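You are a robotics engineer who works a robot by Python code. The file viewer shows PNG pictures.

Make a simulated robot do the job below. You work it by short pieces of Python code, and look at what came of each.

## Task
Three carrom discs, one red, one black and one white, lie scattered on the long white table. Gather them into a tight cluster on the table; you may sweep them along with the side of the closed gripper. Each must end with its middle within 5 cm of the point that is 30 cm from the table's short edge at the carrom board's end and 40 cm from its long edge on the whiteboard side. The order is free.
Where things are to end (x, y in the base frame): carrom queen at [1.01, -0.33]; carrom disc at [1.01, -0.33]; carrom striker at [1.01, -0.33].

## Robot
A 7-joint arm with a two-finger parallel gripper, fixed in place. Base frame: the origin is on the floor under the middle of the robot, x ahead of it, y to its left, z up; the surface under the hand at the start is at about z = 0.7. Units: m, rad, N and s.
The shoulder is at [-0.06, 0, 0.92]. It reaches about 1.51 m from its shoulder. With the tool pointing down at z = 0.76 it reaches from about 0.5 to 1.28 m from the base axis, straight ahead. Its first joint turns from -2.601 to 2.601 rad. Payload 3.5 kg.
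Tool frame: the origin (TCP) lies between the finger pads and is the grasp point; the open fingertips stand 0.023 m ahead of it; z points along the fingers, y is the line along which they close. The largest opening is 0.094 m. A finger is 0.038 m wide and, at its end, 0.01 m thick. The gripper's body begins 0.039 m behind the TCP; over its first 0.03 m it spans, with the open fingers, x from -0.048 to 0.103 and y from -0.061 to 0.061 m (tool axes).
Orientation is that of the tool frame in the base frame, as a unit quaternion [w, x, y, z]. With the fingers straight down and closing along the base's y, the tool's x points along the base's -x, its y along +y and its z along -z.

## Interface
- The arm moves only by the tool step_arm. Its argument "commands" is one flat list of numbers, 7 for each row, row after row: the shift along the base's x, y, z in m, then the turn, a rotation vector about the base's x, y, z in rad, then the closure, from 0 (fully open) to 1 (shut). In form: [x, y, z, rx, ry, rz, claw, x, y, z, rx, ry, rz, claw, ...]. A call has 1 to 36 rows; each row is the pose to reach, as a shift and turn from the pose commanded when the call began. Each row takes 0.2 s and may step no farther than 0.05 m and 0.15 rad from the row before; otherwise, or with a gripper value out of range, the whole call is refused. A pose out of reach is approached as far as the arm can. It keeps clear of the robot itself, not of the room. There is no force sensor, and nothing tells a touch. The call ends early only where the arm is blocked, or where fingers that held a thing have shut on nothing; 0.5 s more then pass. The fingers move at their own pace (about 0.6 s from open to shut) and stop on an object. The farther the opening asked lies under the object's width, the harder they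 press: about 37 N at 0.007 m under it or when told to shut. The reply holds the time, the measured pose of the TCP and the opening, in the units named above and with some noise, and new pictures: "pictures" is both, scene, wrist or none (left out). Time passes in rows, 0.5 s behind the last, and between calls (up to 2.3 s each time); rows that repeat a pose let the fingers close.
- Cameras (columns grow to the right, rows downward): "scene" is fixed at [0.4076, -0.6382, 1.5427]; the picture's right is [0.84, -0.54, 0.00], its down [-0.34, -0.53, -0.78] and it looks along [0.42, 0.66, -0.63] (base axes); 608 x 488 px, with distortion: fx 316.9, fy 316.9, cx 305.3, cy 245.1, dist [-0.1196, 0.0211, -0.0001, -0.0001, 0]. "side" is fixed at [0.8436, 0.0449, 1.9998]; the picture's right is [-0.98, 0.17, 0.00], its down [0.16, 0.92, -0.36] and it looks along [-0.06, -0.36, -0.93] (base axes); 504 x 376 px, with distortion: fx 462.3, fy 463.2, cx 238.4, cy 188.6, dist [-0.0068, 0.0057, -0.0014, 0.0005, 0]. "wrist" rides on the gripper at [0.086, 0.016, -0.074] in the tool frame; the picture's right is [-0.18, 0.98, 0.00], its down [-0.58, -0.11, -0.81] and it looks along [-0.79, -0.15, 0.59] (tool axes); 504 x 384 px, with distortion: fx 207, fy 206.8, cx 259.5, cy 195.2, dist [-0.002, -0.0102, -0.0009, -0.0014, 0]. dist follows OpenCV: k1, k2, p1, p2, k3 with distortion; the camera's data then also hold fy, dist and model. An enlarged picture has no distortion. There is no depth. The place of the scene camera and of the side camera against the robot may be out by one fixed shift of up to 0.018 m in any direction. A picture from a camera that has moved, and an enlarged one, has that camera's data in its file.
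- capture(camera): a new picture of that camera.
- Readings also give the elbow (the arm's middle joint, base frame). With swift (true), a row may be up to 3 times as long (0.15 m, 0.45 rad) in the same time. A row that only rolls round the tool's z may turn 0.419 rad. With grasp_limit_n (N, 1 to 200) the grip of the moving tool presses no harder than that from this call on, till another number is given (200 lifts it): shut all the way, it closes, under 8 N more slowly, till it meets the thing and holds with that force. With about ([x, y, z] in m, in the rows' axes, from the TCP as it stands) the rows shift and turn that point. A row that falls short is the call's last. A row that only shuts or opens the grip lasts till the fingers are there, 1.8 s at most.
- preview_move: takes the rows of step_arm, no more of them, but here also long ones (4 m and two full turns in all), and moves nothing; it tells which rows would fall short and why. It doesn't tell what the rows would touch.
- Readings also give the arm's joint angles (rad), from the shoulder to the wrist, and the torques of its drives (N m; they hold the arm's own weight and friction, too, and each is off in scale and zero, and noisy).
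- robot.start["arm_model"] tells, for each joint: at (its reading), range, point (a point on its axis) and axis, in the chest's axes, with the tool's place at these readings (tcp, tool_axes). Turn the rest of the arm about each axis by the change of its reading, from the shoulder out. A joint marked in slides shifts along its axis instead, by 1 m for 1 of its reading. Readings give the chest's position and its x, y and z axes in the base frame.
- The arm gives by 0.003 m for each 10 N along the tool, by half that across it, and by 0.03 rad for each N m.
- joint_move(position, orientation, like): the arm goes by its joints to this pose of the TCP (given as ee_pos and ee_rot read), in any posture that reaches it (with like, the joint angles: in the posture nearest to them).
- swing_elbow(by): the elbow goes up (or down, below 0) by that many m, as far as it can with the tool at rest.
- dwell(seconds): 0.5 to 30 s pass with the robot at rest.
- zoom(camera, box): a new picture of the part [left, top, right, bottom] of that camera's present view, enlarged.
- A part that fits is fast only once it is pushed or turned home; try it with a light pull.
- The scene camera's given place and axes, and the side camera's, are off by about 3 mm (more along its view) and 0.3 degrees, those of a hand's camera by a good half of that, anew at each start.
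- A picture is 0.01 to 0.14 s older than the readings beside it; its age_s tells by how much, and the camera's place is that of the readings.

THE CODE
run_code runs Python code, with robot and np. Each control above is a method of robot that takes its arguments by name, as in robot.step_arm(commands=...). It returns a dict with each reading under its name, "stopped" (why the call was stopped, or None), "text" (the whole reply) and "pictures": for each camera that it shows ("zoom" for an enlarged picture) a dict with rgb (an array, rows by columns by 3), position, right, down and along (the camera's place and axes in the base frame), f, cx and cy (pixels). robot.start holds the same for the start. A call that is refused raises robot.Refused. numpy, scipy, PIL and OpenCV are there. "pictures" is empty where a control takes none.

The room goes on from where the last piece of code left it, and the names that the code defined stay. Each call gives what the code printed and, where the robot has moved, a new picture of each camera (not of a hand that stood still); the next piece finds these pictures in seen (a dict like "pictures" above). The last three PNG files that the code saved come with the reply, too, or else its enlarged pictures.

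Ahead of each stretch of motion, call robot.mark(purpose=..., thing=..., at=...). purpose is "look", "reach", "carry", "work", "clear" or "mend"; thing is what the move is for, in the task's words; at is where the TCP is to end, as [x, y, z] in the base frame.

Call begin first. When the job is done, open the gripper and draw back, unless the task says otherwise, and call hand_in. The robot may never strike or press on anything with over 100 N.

Request:
begin()

```text
The code runs in /workdir/runs/start0.
time: 0.0
ee_pos: [0.9586, 0.1926, 1.071]
ee_rot: [0.0, -0.001, 1.0, 0.001]
finger_gap: 0.0938
joint angles: [-0.187, 1.874, 0.25, 0.297, 0.0, -1.874, 0.187]
joint torques: [3.09, 41.45, 10.01, 12.73, 0.8, 0.28, -0.44]
elbow: [0.8653, 0.1725, 1.2169]
chest position: [-0.0606, 0.0014, 0.9188]
chest axes: [[1.0, 0.0, 0.0001], [0.0, 1.0, -0.0005], [-0.0001, 0.0005, 1.0]]
at 0 s; pictures: scene, wrist, side
```

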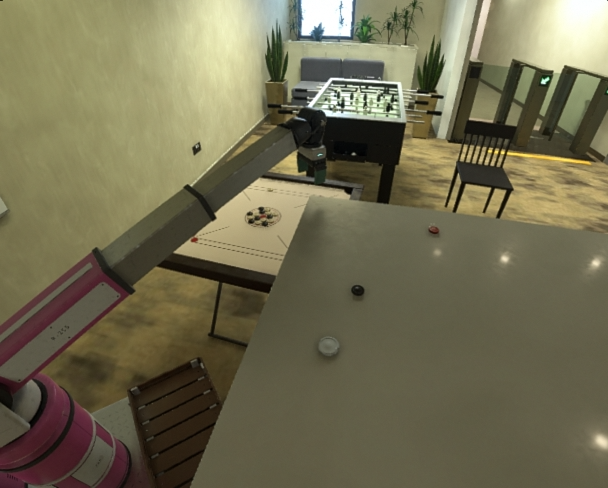

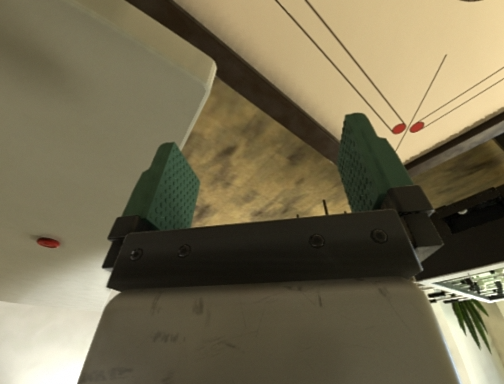

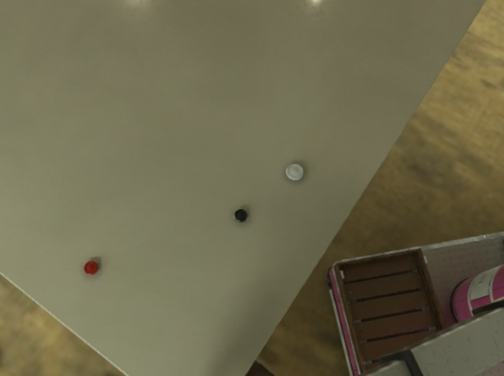

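```python
s=robot.start
print({k:v for k,v in s.items() if k not in('pictures','text')})
for k,p in s['pictures'].items(): print(k,{a:b for a,b in p.items() if a!='rgb'})
from PIL import Image
for k,p in s['pictures'].items():
    im=Image.fromarray(p['rgb']); im.resize((im.width*2,im.height*2),Image.LANCZOS).save(k+'.png')
```

```text
{'stopped': None, 'time': 0.0, 'ee_pos': [0.9586, 0.1926, 1.071], 'ee_rot': [0.0, -0.001, 1.0, 0.001], 'finger_gap': 0.0938, 'joint angles': [-0.187, 1.874, 0.25, 0.297, 0.0, -1.874, 0.187], 'joint torques': [3.09, 41.45, 10.01, 12.73, 0.8, 0.28, -0.44], 'elbow': [0.8653, 0.1725, 1.2169], 'chest position': [-0.0606, 0.0014, 0.9188], 'chest axes': [[1.0, 0.0, 0.0001], [0.0, 1.0, -0.0005], [-0.0001, 0.0005, 1.0]], 'arm_model': {'at': [-0.18588, 1.87413, 0.24976, 0.29618, 0.0, -1.87413, 0.18605], 'range': [[-2.56563, 2.56563], [0.66323, 2.40855], [0.0, 0.40143], [0.0, 0.40143], [-2.86234, 2.86234], [-2.00713, 2.00713], [-3.00197, 3.00197]], 'point': [[0.0001, -0.0004, -0.1291], [0.0001, -0.0005, 0.0009], [0.6283, 0.1176, 0.201], [0.9248, 0.1733, 0.2955], [0.9248, 0.1733, 0.2955], [1.0186, 0.191, 0.3253], [1.0186, 0.191, 0.2603]], 'axis': [[-0.0001, 0.0005, -1.0], [0.1849, -0.9828, -0.0005], [0.9379, 0.1763, 0.2987], [0.9379, 0.1763, 0.2987], [0.9379, 0.1763, 0.2987], [0.1849, -0.9828, -0.0005], [0.0, 0.0005, -1.0]], 'slides': [False, False, True, True, False, False, False], 'tcp': [1.0186, 0.191, 0.1533], 'tool_axes': [[-1.0, 0.0001, 0.0], [0.0001, 1.0, 0.0005], [0.0, 0.0005, -1.0]]}}
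scene {'position': array([ 0.4076, -0.6382,  1.5427]), 'right': array([ 0.8435, -0.5372,  0.    ]), 'down': array([-0.3365, -0.5284, -0.7795]), 'along': array([ 0.4187,  0.6575, -0.6264]), 'f': 316.9, 'cx': 305.3, 'cy': 245.1, 'fy': 316.9, 'dist': array([-1.196e-01,  2.110e-02, -1.000e-04, -1.000e-04,  0.000e+00]), 'model': 'radial', 'age_s': 0.068}
wrist {'position': array([0.8736, 0.2089, 1.1459]), 'right': array([1.833e-01, 9.831e-01, 1.000e-04]), 'down': array([ 0.5824, -0.1087,  0.8057]), 'along': array([ 0.792 , -0.1476, -0.5925]), 'f': 207.0, 'cx': 259.5, 'cy': 195.2, 'fy': 206.8, 'dist': array([-0.002 , -0.0102, -0.0009, -0.0014,  0.    ]), 'model': 'radial', 'age_s': 0.013}
side {'position': array([0.8436, 0.0449, 1.9998]), 'right': array([-0.9846,  0.1746,  0.    ]), 'down': array([ 0.1627,  0.9176, -0.3628]), 'along': array([-0.0633, -0.3572, -0.9319]), 'f': 462.3, 'cx': 238.4, 'cy': 188.6, 'fy': 463.2, 'dist': array([-0.0068,  0.0057, -0.0014,  0.0005,  0.    ]), 'model': 'radial', 'age_s': 0.106}
at 0 s; pictures: scene.png, wrist.png, side.png
```

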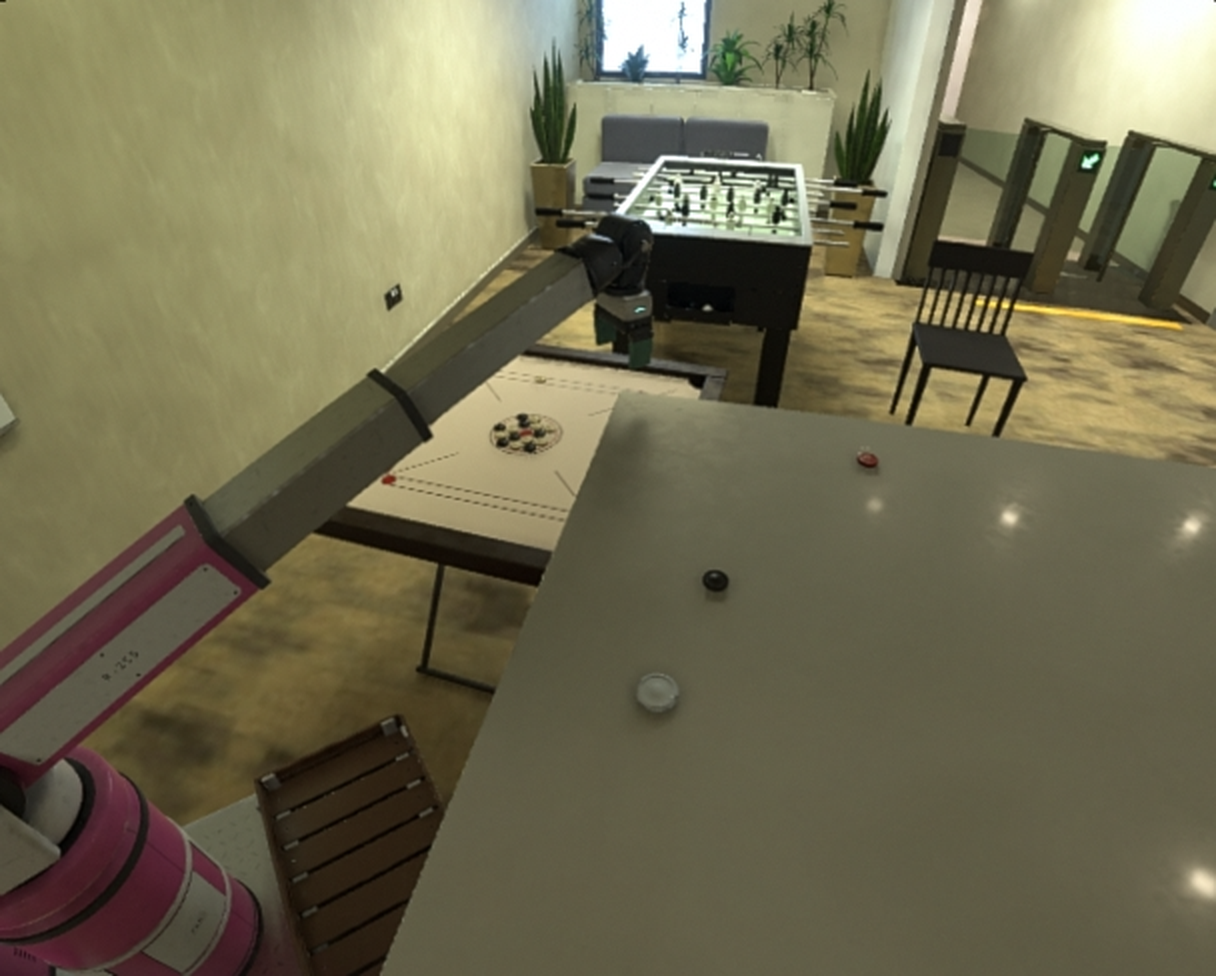

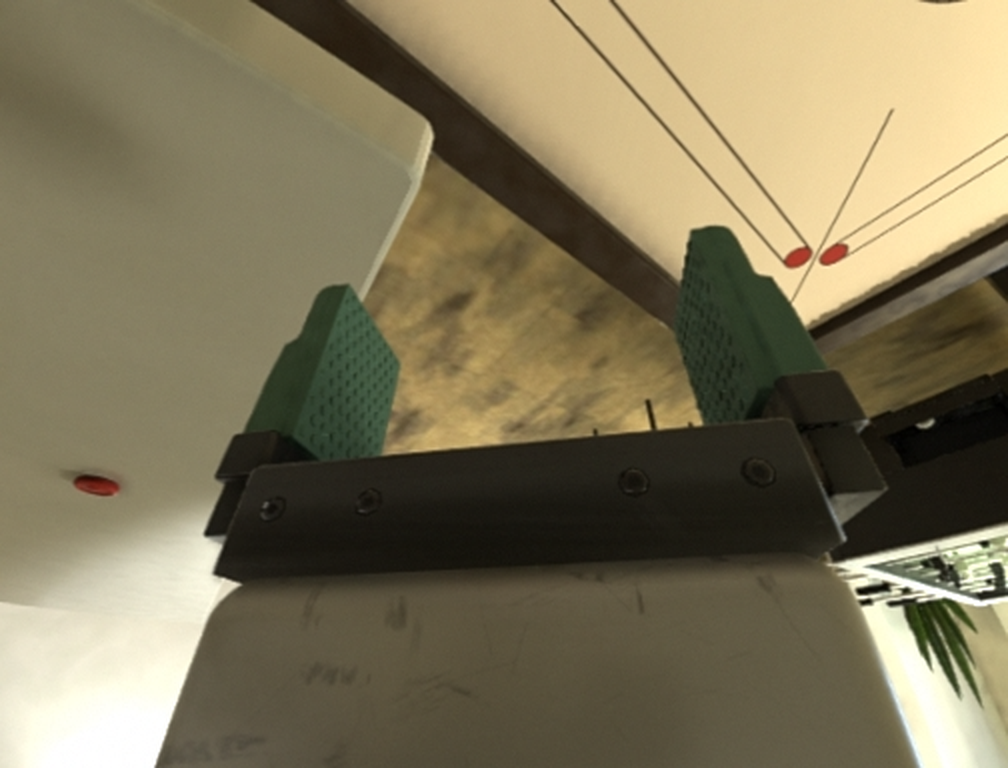

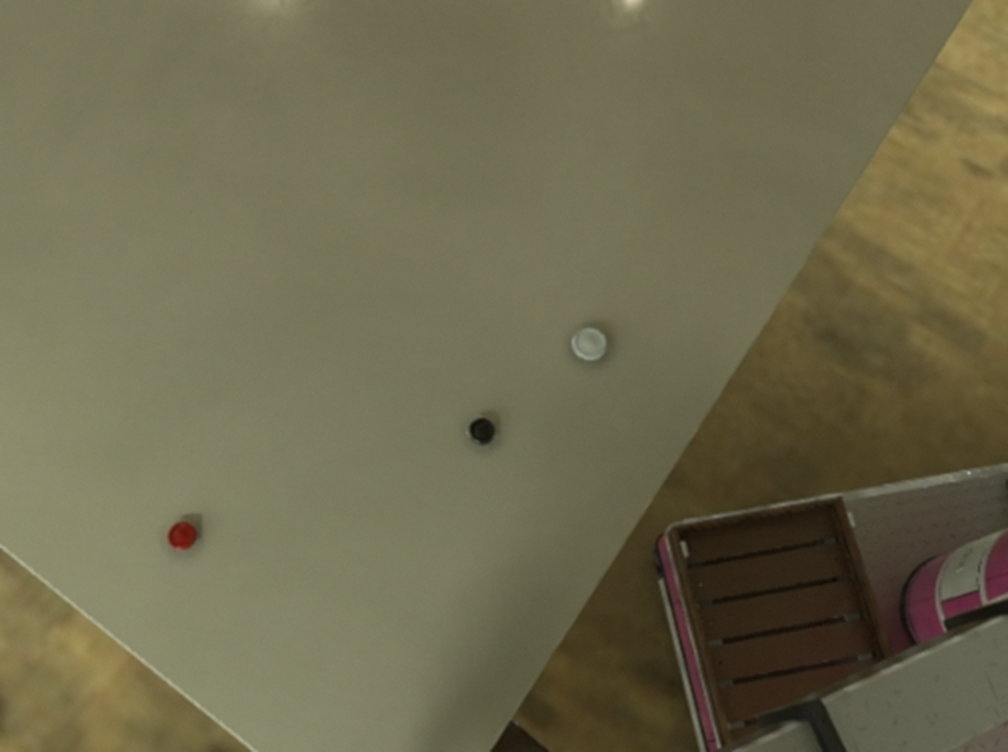

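```python
import cv2
def ray(p,u,v):
    K=np.array([[p['f'],0,p['cx']],[0,p.get('fy',p['f']),p['cy']],[0,0,1]])
    d=p.get('dist',None)
    if d is None: d=np.zeros(5)
    xy=cv2.undistortPointsIter(np.array([[[u,v]]],float),K,np.array(d,float),None,None,(3,50,1e-9))[0,0]
    r=xy[0]*np.array(p['right'])+xy[1]*np.array(p['down'])+np.array(p['along'])
    return np.array(p['position']),r/np.linalg.norm(r)
def onz(p,u,v,z):
    o,r=ray(p,u,v); return o+r*(z-o[2])/r[2]
def proj(p,X):
    X=np.atleast_2d(X)-p['position']
    R=np.array([p['right'],p['down'],p['along']])
    K=np.array([[p['f'],0,p['cx']],[0,p.get('fy',p['f']),p['cy']],[0,0,1]])
    d=p.get('dist',None)
    if d is None: d=np.zeros(5)
    return cv2.projectPoints((X@R.T).reshape(-1,1,3),np.zeros(3),np.zeros(3),K,np.array(d,float))[0].reshape(-1,2)
def tri(rs):
    A=sum(np.eye(3)-np.outer(r,r) for o,r in rs); b=sum((np.eye(3)-np.outer(r,r))@o for o,r in rs)
    X=np.linalg.solve(A,b); return X,[np.linalg.norm(np.cross(X-o,r)) for o,r in rs]
P=s['pictures']
px={'red':dict(scene=(433.5,229.5),side=(91,267.5),wrist=(48,242.5)),'black':dict(scene=(357.5,290),side=(241,215.5)),'white':dict(scene=(328.5,346),side=(294.5,172))}
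Z={}
tiles=[]
for n,d in px.items():
    print(n,tri([ray(P[c],*d[c]) for c in ('scene','side')]))
    if 'wrist' in d: print(' w',tri([ray(P[c],*d[c]) for c in ('wrist','side')]),tri([ray(P[c],*d[c]) for c in ('wrist','scene')]))
    row=[]
    for c in ('scene','side'):
        u,v=d[c]; u=int(u);v=int(v)
        z=robot.zoom(camera=c,box=[u-25,v-25,u+25,v+25])['pictures']['zoom']; Z[n,c]=z
        print(z['rgb'].shape,{a:b for a,b in z.items() if a!='rgb'})
        row.append(z['rgb'])
    tiles.append(row)
for i,c in enumerate(('scene','side')):
    Image.fromarray(np.hstack([t[i] for t in tiles])).save(f'z{c}.png')
```

```text
red (array([ 1.1246242 , -0.21333977,  1.00387859]), [np.float64(0.0019305259926539942), np.float64(0.0019305259926543975)])
 w (array([ 1.12770636, -0.20965685,  1.00350755]), [np.float64(0.00497382202083663), np.float64(0.0049738220208361385)]) (array([ 1.13313146, -0.21082633,  1.00139821]), [np.float64(0.0018105447302462483), np.float64(0.0018105447302461065)])
(486, 608, 3) {'position': array([ 0.4076, -0.6382,  1.5427]), 'right': array([ 0.8435, -0.5372,  0.    ]), 'down': array([-0.3365, -0.5284, -0.7795]), 'along': array([ 0.4187,  0.6575, -0.6264]), 'f': 2990.1, 'cx': -929.7, 'cy': 399.5, 'age_s': 0.068}
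(376, 504, 3) {'position': array([0.8436, 0.0449, 1.9998]), 'right': array([-0.9846,  0.1746,  0.    ]), 'down': array([ 0.1627,  0.9176, -0.3628]), 'along': array([-0.0633, -0.3572, -0.9319]), 'f': 3473.3, 'cx': 1361.3, 'cy': -401.3, 'age_s': 0.106}
black (array([ 0.7824085 , -0.27406905,  0.99933705]), [np.float64(0.0014835921222240182), np.float64(0.001483592122223923)])
(486, 608, 3) {'position': array([ 0.4076, -0.6382,  1.5427]), 'right': array([ 0.8435, -0.5372,  0.    ]), 'down': array([-0.3365, -0.5284, -0.7795]), 'along': array([ 0.4187,  0.6575, -0.6264]), 'f': 3029.5, 'cx': -195.3, 'cy': -190.7, 'age_s': 0.068}
(376, 504, 3) {'position': array([0.8436, 0.0449, 1.9998]), 'right': array([-0.9846,  0.1746,  0.    ]), 'down': array([ 0.1627,  0.9176, -0.3628]), 'along': array([-0.0633, -0.3572, -0.9319]), 'f': 3485.1, 'cx': 232.1, 'cy': -10.3, 'age_s': 0.106}
white (array([ 0.63864677, -0.35890418,  0.99585879]), [np.float64(0.0013401152907945699), np.float64(0.0013401152907946982)])
(486, 608, 3) {'position': array([ 0.4076, -0.6382,  1.5427]), 'right': array([ 0.8435, -0.5372,  0.    ]), 'down': array([-0.3365, -0.5284, -0.7795]), 'along': array([ 0.4187,  0.6575, -0.6264]), 'f': 2951.7, 'cx': 87.5, 'cy': -712.3, 'age_s': 0.068}
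(376, 504, 3) {'position': array([0.8436, 0.0449, 1.9998]), 'right': array([-0.9846,  0.1746,  0.    ]), 'down': array([ 0.1627,  0.9176, -0.3628]), 'along': array([-0.0633, -0.3572, -0.9319]), 'f': 3485.1, 'cx': -167.3, 'cy': 313.1, 'age_s': 0.106}
at 0 s; pictures: zscene.png, zside.png
```

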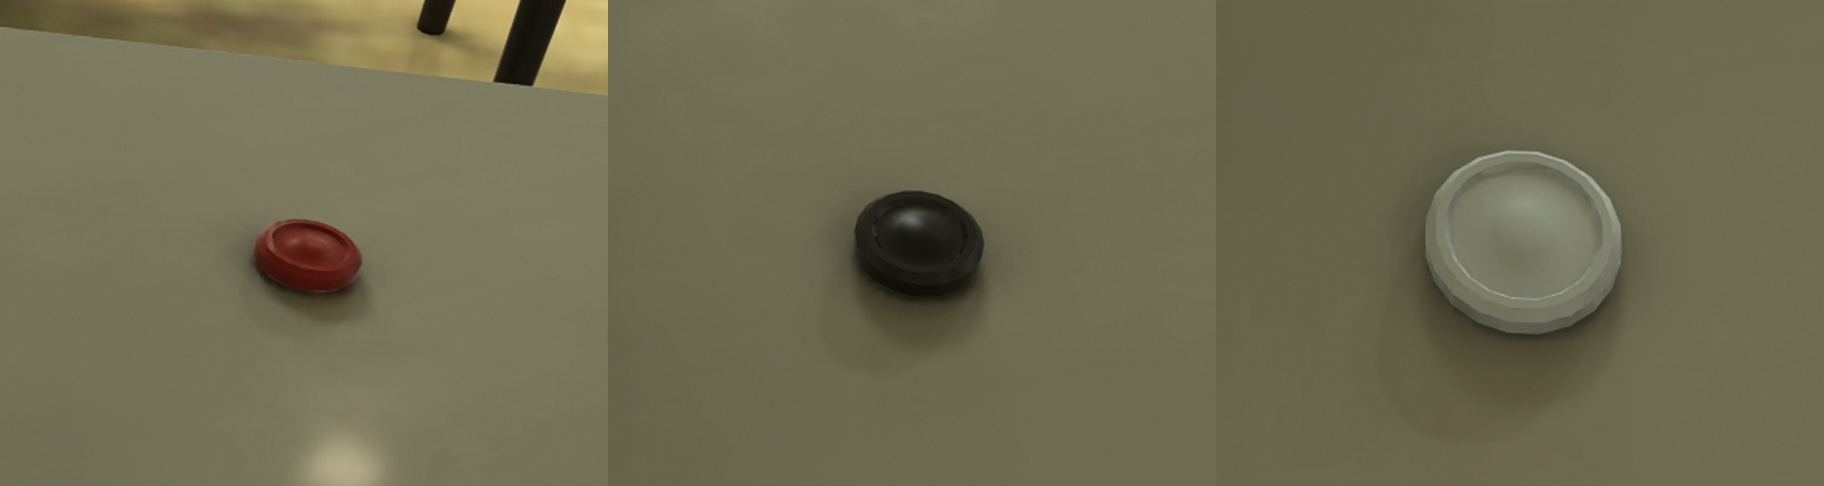

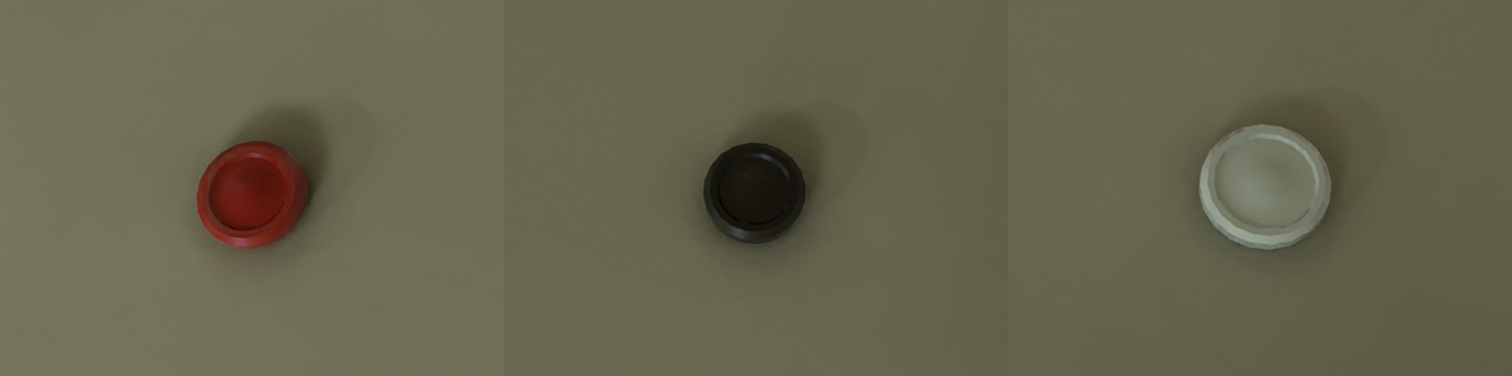

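```python
z=robot.zoom(camera='scene',box=[275,125,355,190])['pictures']['zoom']; Zg=z
im=z['rgb'].copy()
im=cv2.resize(im,None,fx=2,fy=2,interpolation=cv2.INTER_CUBIC)
tcp=np.array(s['ee_pos'])
for sx in(-.019,0,.019):
  for sy in(-.047,.047):
    u,v=proj(z,tcp+[sx,sy,-.023])[0]; cv2.circle(im,(int(2*u),int(2*v)),3,(255,0,0),-1)
Image.fromarray(im).save('g.png')
z=robot.zoom(camera='wrist',box=[90,40,270,240])['pictures']['zoom']; Zw1=z; Image.fromarray(z['rgb']).resize((1008,768)).save('w1.png')
z=robot.zoom(camera='wrist',box=[10,215,86,273])['pictures']['zoom']; Zw2=z; Image.fromarray(z['rgb']).save('w2.png')
print({a:b for a,b in z.items() if a!='rgb'})
for c,pts in dict(scene=[(310,196),(191,487),(607,233),(270,292)],side=[(0,273),(127,375),(246,375),(486,0)],wrist=[(214,64),(128,0),(182,149)]).items():
    for q in pts: print(c,q,onz(P[c],*q,0.995))
```

```text
{'position': array([0.8736, 0.2089, 1.1459]), 'right': array([1.833e-01, 9.831e-01, 1.000e-04]), 'down': array([ 0.5824, -0.1087,  0.8057]), 'along': array([ 0.792 , -0.1476, -0.5925]), 'f': 1263.8, 'cx': 1566.8, 'cy': -115.7, 'age_s': 0.013}
scene (310, 196) [0.9317295  0.15483498 0.995     ]
scene (191, 487) [ 0.32371219 -0.45485499  0.995     ]
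scene (607, 233) [ 1.6404276  -0.54058267  0.995     ]
scene (270, 292) [ 0.61004062 -0.16663952  0.995     ]
side (0, 273) [ 1.32236653 -0.23639383  0.995     ]
side (127, 375) [1.0675764  0.01797573 0.995     ]
side (246, 375) [0.83074693 0.05971352 0.995     ]
side (486, 0) [ 0.00235996 -0.77089058  0.995     ]
wrist (214, 64) [0.92582407 0.16866854 0.995     ]
wrist (128, 0) [0.88632283 0.13408578 0.995     ]
wrist (182, 149) [0.98957841 0.11297895 0.995     ]
at 0 s; pictures: g.png, w1.png, w2.png
```

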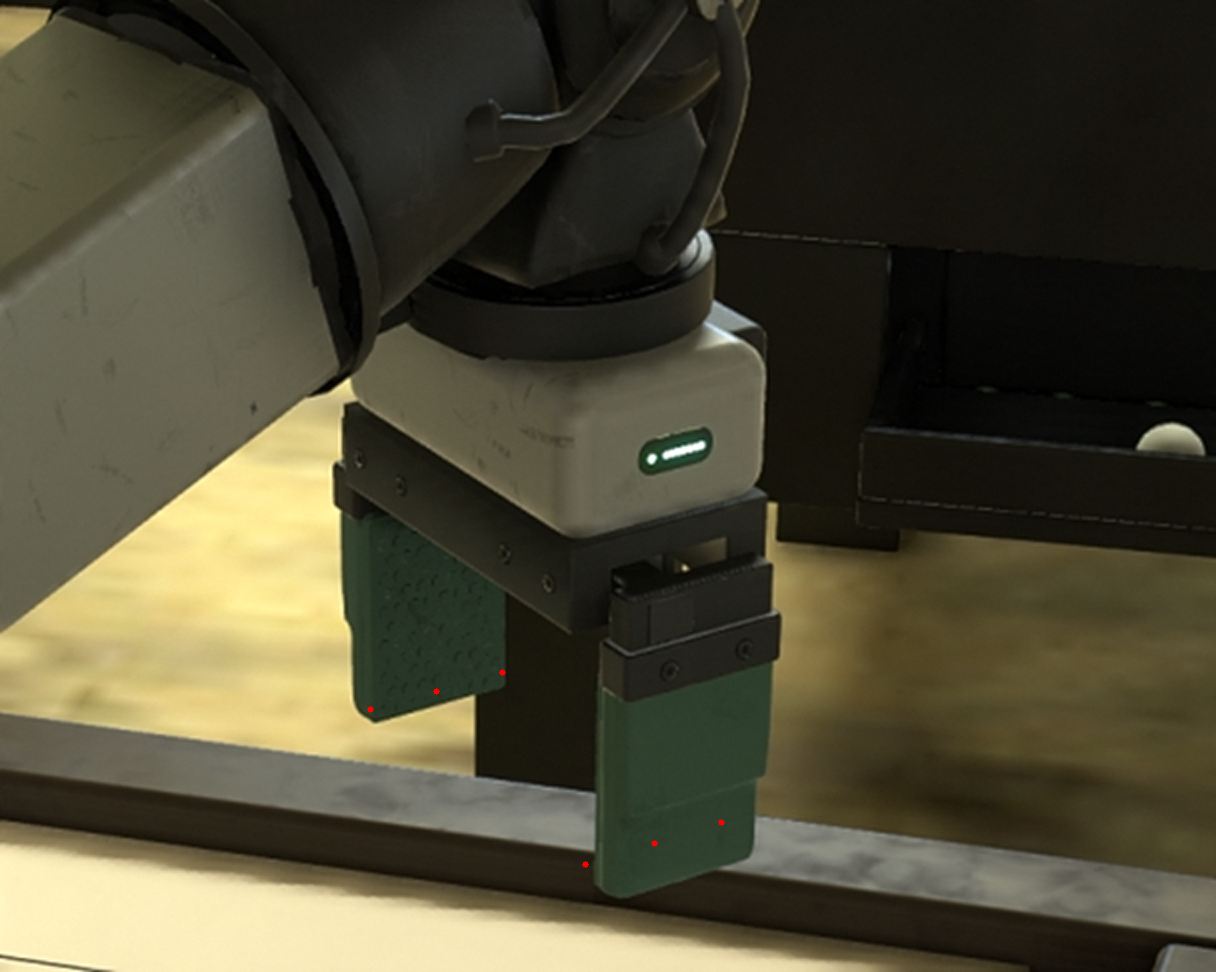

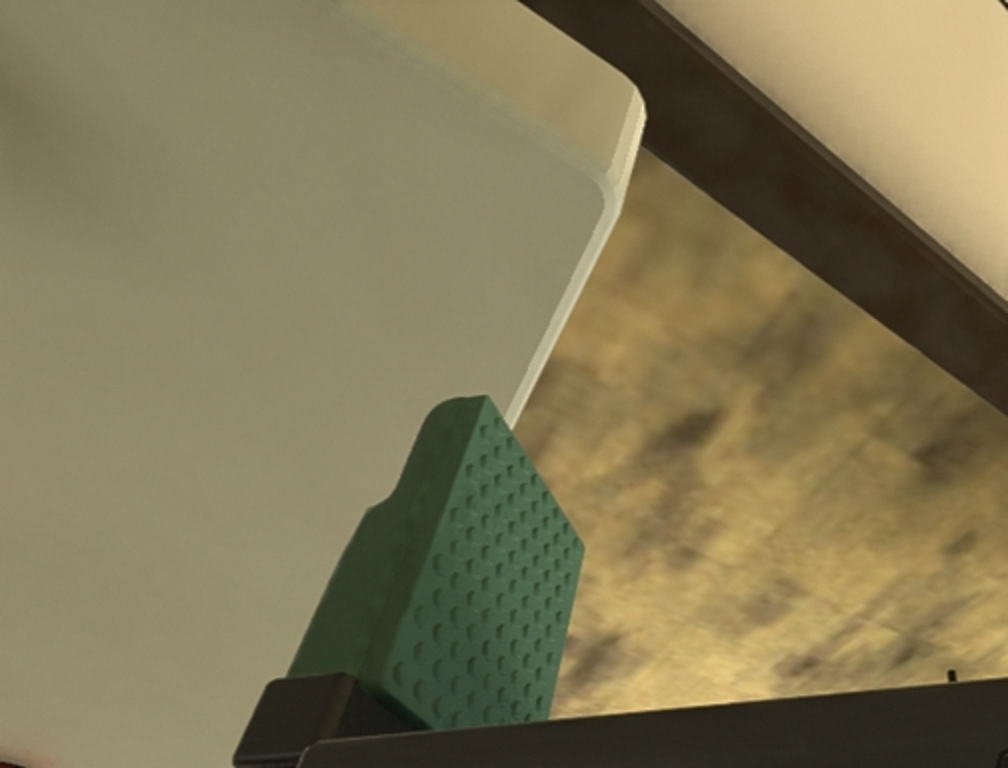

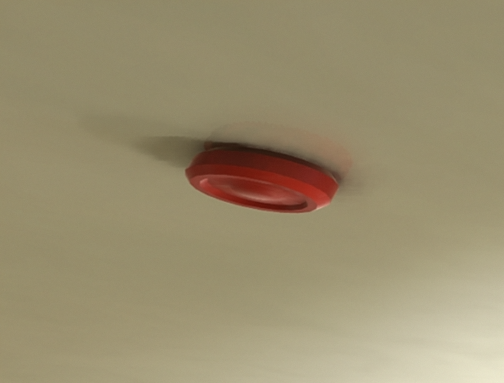

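```python
ch=np.array(s['chest position']); ax=np.array([0.9379,0.1763,0.2987]); sd=np.array([0.1849,-0.9828,0]); up=np.cross(sd,ax)
print(up)
z=robot.zoom(camera='scene',box=[0,90,350,400])['pictures']['zoom']
im=cv2.resize(z['rgb'],None,fx=2.5,fy=2.5,interpolation=cv2.INTER_CUBIC)
for L in np.arange(0.2,1.05,0.1):
    for h,col in((0,(255,255,255)),(0.04,(255,0,0)),(0.05,(0,255,0)),(0.06,(0,0,255))):
        for a,b in((1,-1),(1,1),(-1,1)):
            u,v=proj(z,ch+ax*L+sd*h*a+up*h*b)[0]; cv2.circle(im,(int(2.5*u),int(2.5*v)),3,col,-1)
    u,v=proj(z,ch+ax*L)[0]; cv2.putText(im,'%.1f'%L,(int(2.5*u),int(2.5*v)),0,0.6,(255,255,0),1)
Image.fromarray(im).save('arm.png')
z=robot.zoom(camera='side',box=[330,250,504,376])['pictures']['zoom']
im=cv2.resize(z['rgb'],None,fx=2,fy=2,interpolation=cv2.INTER_CUBIC)
for L in np.arange(0.2,0.75,0.1):
    for h,col in((0,(255,255,255)),(0.04,(255,0,0)),(0.05,(0,255,0)),(0.06,(0,0,255))):
        for a,b in((1,-1),(1,1),(-1,1)):
            u,v=proj(z,ch+ax*L+sd*h*a+up*h*b)[0]; cv2.circle(im,(int(2*u),int(2*v)),3,col,-1)
Image.fromarray(im).save('arm2.png')
z=robot.zoom(camera='scene',box=[280,175,340,225])['pictures']['zoom'];Zc=z
Image.fromarray(z['rgb']).save('corner.png')
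```

```text
[-0.29356236 -0.05522963  0.95436599]
at 0 s; pictures: arm.png, arm2.png, corner.png
```

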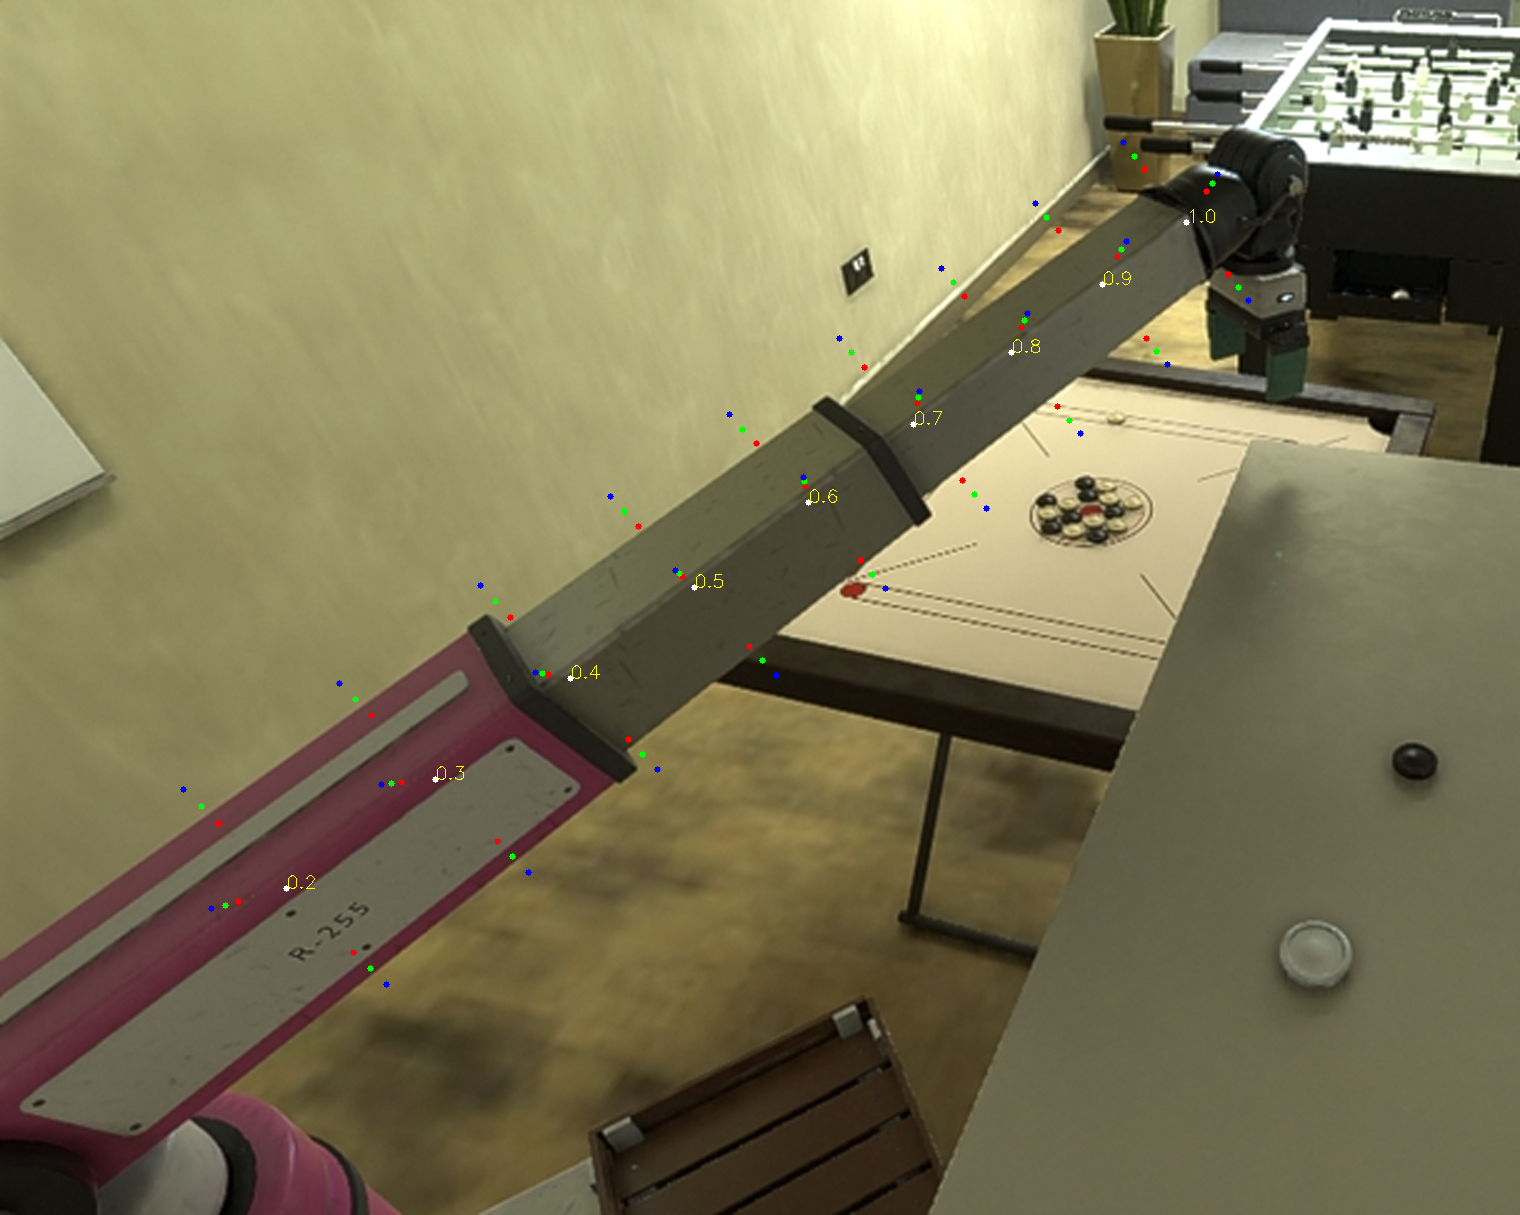

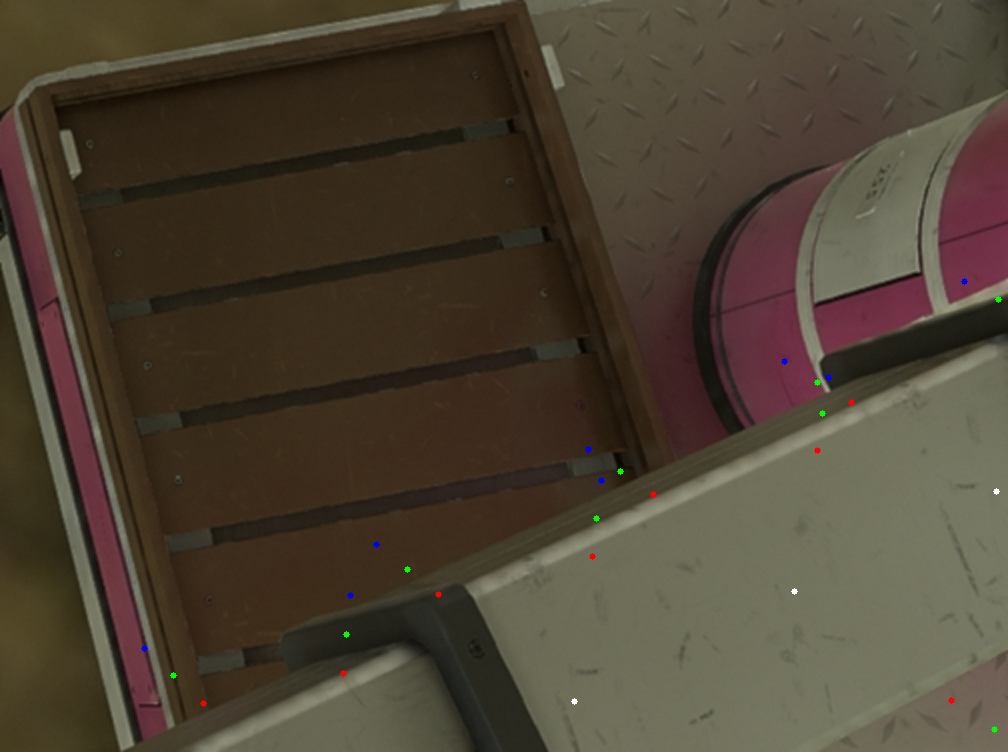

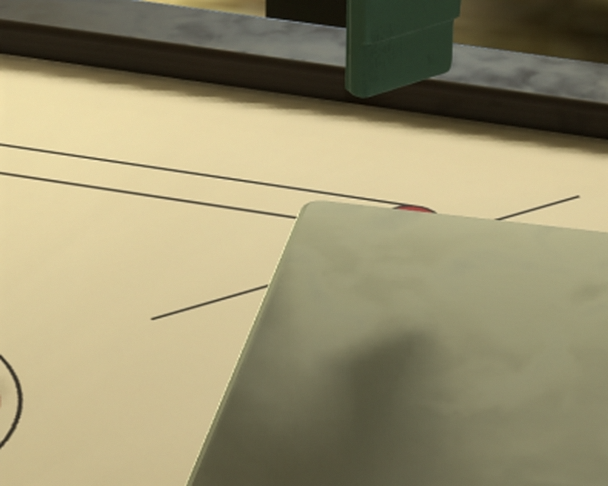

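```python
from scipy.spatial.transform import Rotation as Rot
def Rq(q): return Rot.from_quat([q[1],q[2],q[3],q[0]])
R0=Rq(s['ee_rot']).as_matrix()
ims=[];ZF=[]
for box in ([135,130,219,194],[315,105,399,169]):
    r=robot.zoom(camera='wrist',box=box); z=r['pictures']['zoom'];ZF.append(z)
    im=cv2.resize(z['rgb'],None,fx=2,fy=2,interpolation=cv2.INTER_CUBIC)
    for sx in(-.019,.019):
      for sy in(-.047,.047,-.057,.057):
        u,v=proj(z,tcp+R0@[sx,sy,.023])[0]; cv2.circle(im,(int(2*u),int(2*v)),3,(255,0,0),-1)
    ims.append(im)
print(r.keys())
Image.fromarray(np.hstack(ims)).save('f.png')
print(R0.T@(P['wrist']['position']-tcp))
# rim centres
print(tri([ray(Z['red','scene'],309.5,246),ray(Zw2,255,193)]))
print(tri([ray(Z['red','side'],248,192),ray(Zw2,255,193)]))
print(tri([ray(Z['red','side'],248,192),ray(Z['red','scene'],309.5,246)]))
print(tri([ray(Z['black','side'],755-504,188),ray(Z['black','scene'],921-608,231)]))
print(tri([ray(Z['white','side'],1267-1008,181),ray(Z['white','scene'],1524-1216,230)]))
print(tri([ray(Zc,306,202),ray(Zw1,609/2,192/2)]))
print(robot.preview_move(commands=[0.2,-0.37,-0.01,0,0,-0.785,1, 0.2,-0.37,-0.05,0,0,-0.785,1, 0.09,-0.49,-0.05,0,0,-0.785,1, -0.22,-0.46,-0.02,0,0,-1.8,1,-0.37,-0.55,-0.02,0,0,-1.57,1,-0.37,-0.55,-0.05,0,0,-1.57,1,0.02,-0.55,-0.05,0,0,-1.57,1])['text'])
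```

```text
dict_keys(['stopped', 'text', '5.92 times; it has an f, cx and cy of its own', 'pictures'])
[ 0.08496708  0.01661973 -0.07486708]
(array([ 1.1338405 , -0.21182137,  1.00419744]), [np.float64(0.0029033222615737707), np.float64(0.002903322261574163)])
(array([ 1.12769656, -0.20865113,  1.00781364]), [np.float64(0.00509182441521495), np.float64(0.005091824415214718)])
(array([ 1.12571118, -0.21351718,  1.00476084]), [np.float64(0.0022390034798512952), np.float64(0.0022390034798513256)])
(array([ 0.78295237, -0.27453746,  1.00294346]), [np.float64(0.0019288962837278923), np.float64(0.0019288962837279101)])
(array([ 0.63816031, -0.35940664,  1.00048289]), [np.float64(0.0015497812967426557), np.float64(0.0015497812967424163)])
(array([0.93782067, 0.15857628, 0.99439512]), [np.float64(0.0025722661313251054), np.float64(0.0025722661313249875)])
every row is in reach
at 0 s; pictures: scene, wrist, side
```

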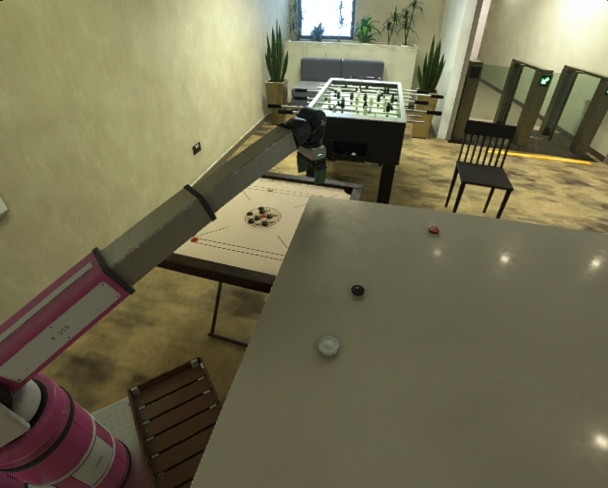

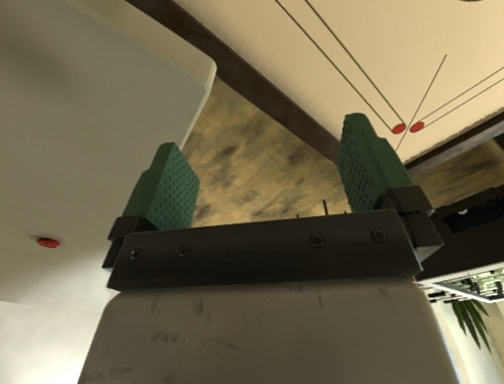

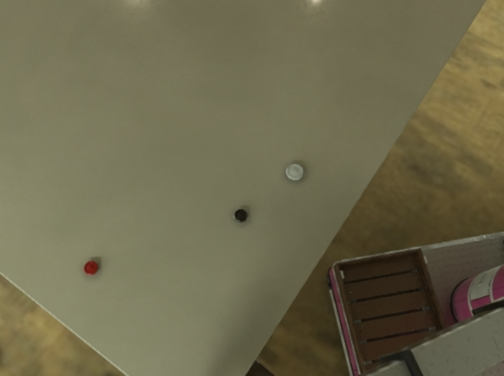

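View /workdir/runs/start0/f.png

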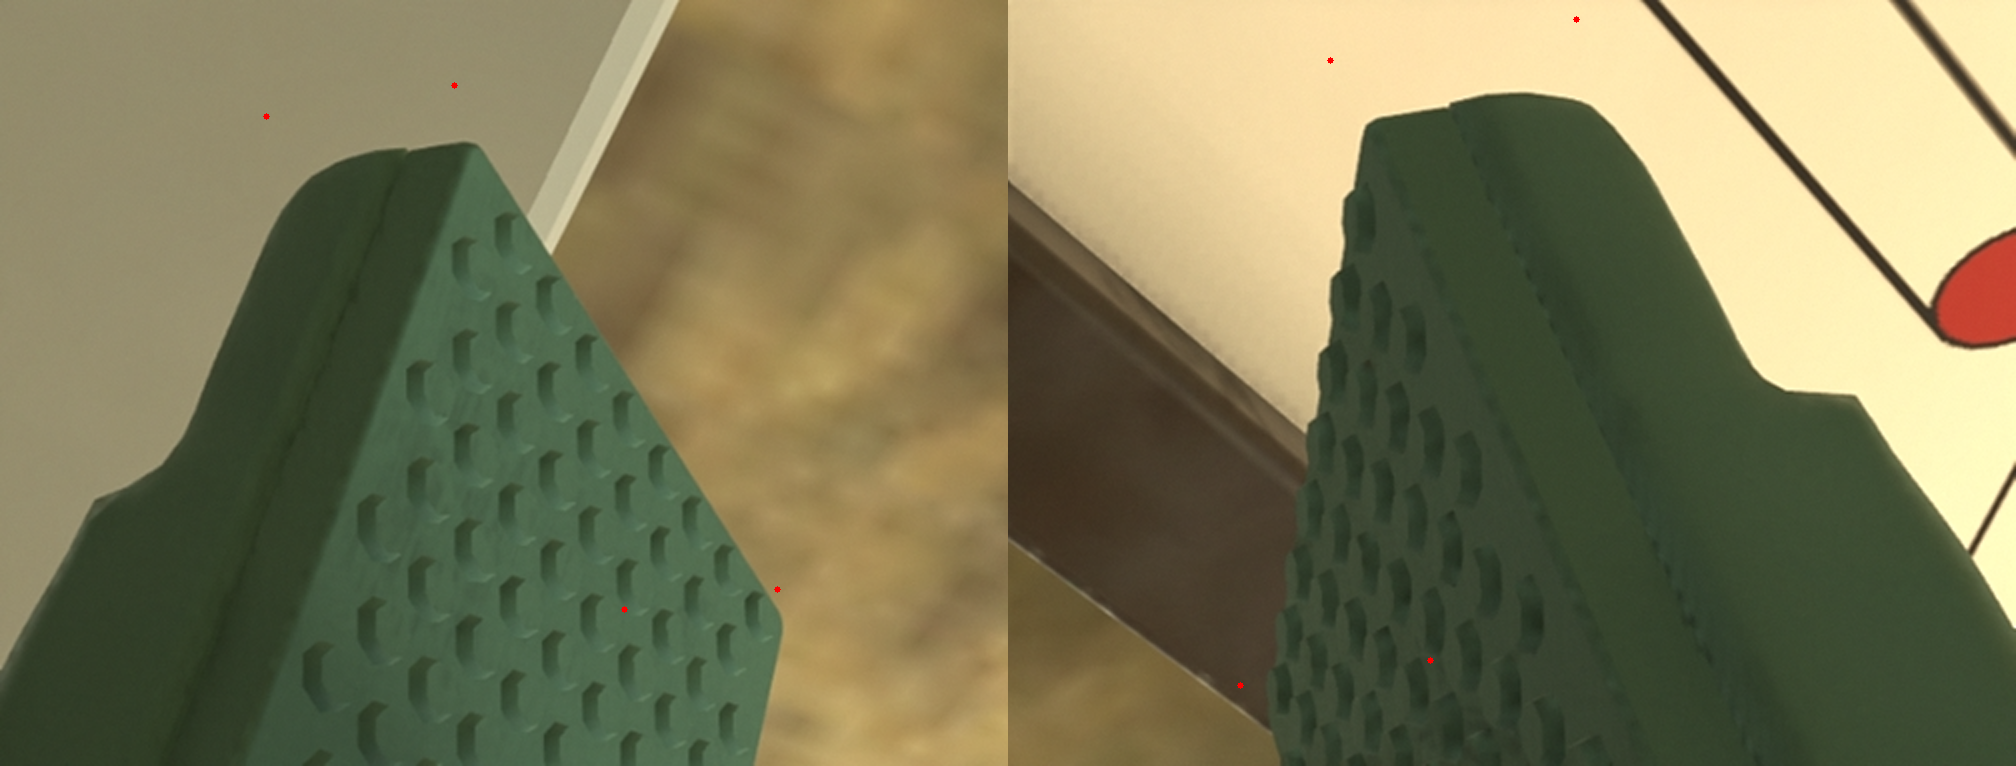

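```python
cur=np.array([0.9586,0.1926,1.0715]); yaw=0.0   # commanded pose; tool y heading = 90deg + yaw
def go(pts,yaw1=None,vmax=0.04,claw=1,ramp=3,claw0=None,yawspan=(0,1)):
    """flow along polyline pts (from cur) with eased speed"""
    global cur,yaw
    if yaw1 is None: yaw1=yaw
    Q=np.vstack([cur,pts]); d=np.r_[0,np.cumsum(np.linalg.norm(np.diff(Q,axis=0),axis=1))]
    for n in range(2,37):
        w=np.array([min(1,(i+1)/(ramp+.5),(n-i)/(ramp+.5)) for i in range(n)]); w/=w.sum()
        if w.max()*d[-1]<=vmax and w.max()*abs(yaw1-yaw)/(yawspan[1]-yawspan[0])<=0.14: break
    t=np.cumsum(w); rows=[]
    for k in t:
        p=np.array([np.interp(k*d[-1],d,Q[:,j]) for j in range(3)])
        ky=np.clip((k-yawspan[0])/(yawspan[1]-yawspan[0]),0,1)
        c=claw(k) if callable(claw) else claw
        rows+=[*(p-cur),0,0,(yaw1-yaw)*ky,c]
    r=robot.step_arm(commands=[float(x) for x in rows])
    cur=Q[-1].copy(); yaw=yaw1
    print(n,'rows; aim',cur,'\n',r['text'])
    return r
robot.mark(purpose='reach',thing='red carrom disc (queen)',at=[1.163,-0.180,1.05])
r=go([[1.163,-0.180,1.05]],yaw1=-np.pi/4,vmax=0.045)
```

```text
13 rows; aim [ 1.163 -0.18   1.05 ] 
 time: 3.6
ee_pos: [1.162, -0.1833, 1.0499]
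ee_rot: [-0.002, 0.38, 0.925, 0.001]
finger_gap: 0.0
joint angles: [0.148, 1.812, 0.346, 0.387, 0.0, -1.812, 0.634]
joint torques: [3.14, 49.41, 7.4, 11.09, 0.72, 0.27, -0.52]
elbow: [1.0668, -0.1706, 1.2002]
joints allow a turn about the tool's z of: [2.269, -3.491]
chest position: [-0.0598, 0.0004, 0.9196]
chest axes: [[1.0, -0.0001, -0.0001], [0.0001, 1.0, 0.0001], [0.0001, -0.0001, 1.0]]
at 4 s; pictures: scene, wrist, side
```

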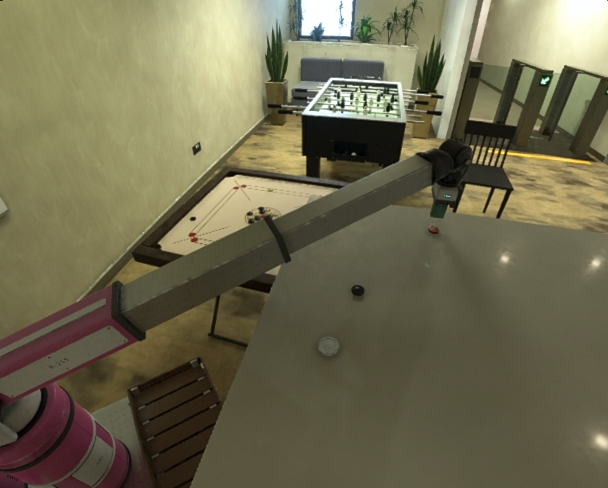

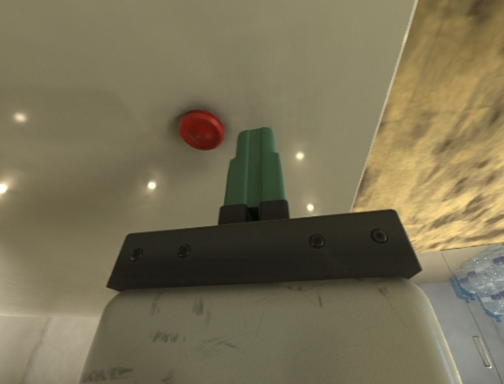

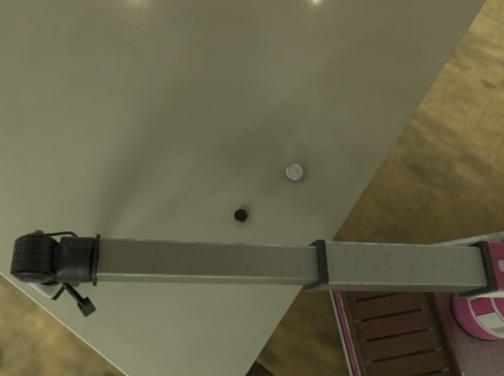

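```python
def zm(c,u,v,h=32):
    a={'scene':608/488,'side':504/376,'wrist':504/384}[c]
    return robot.zoom(camera=c,box=[int(u-h*a),int(v-h),int(u+h*a),int(v+h)])['pictures']['zoom']
def sv(z,name,pts=(),k=2):
    im=cv2.resize(z['rgb'],None,fx=k,fy=k,interpolation=cv2.INTER_CUBIC)
    for X in pts:
        u,v=(proj(z,X)[0]+.5)*k-.5; cv2.circle(im,(int(round(u)),int(round(v))),2,(0,255,255),-1)
    if name: Image.fromarray(im).save(name)
    return im
r1=r; t1=np.array(r['ee_pos']);R1=Rq(r['ee_rot']).as_matrix()
tips=[t1+R1@[a,b,.023] for a in(-.019,.019) for b in(-.01,0,.01)]
A1=zm('wrist',202,130); sv(A1,'a.png')
A2=zm('wrist',240,140,45); sv(A2,'b.png',tips)
A3=zm('scene',440,212,30); sv(A3,'c.png',tips)
print(A1['position'],A2['position'],seen['wrist']['position'],R1.T@(A1['position']-t1))
print(robot.capture(camera='wrist')['text'])
```

```text
[ 1.1137 -0.1094  1.1261] [ 1.1137 -0.1094  1.1261] [ 1.1137 -0.1094  1.1261] [ 0.08664068  0.01862924 -0.0758082 ]
taken
at 4 s; pictures: a.png, b.png, c.png
```

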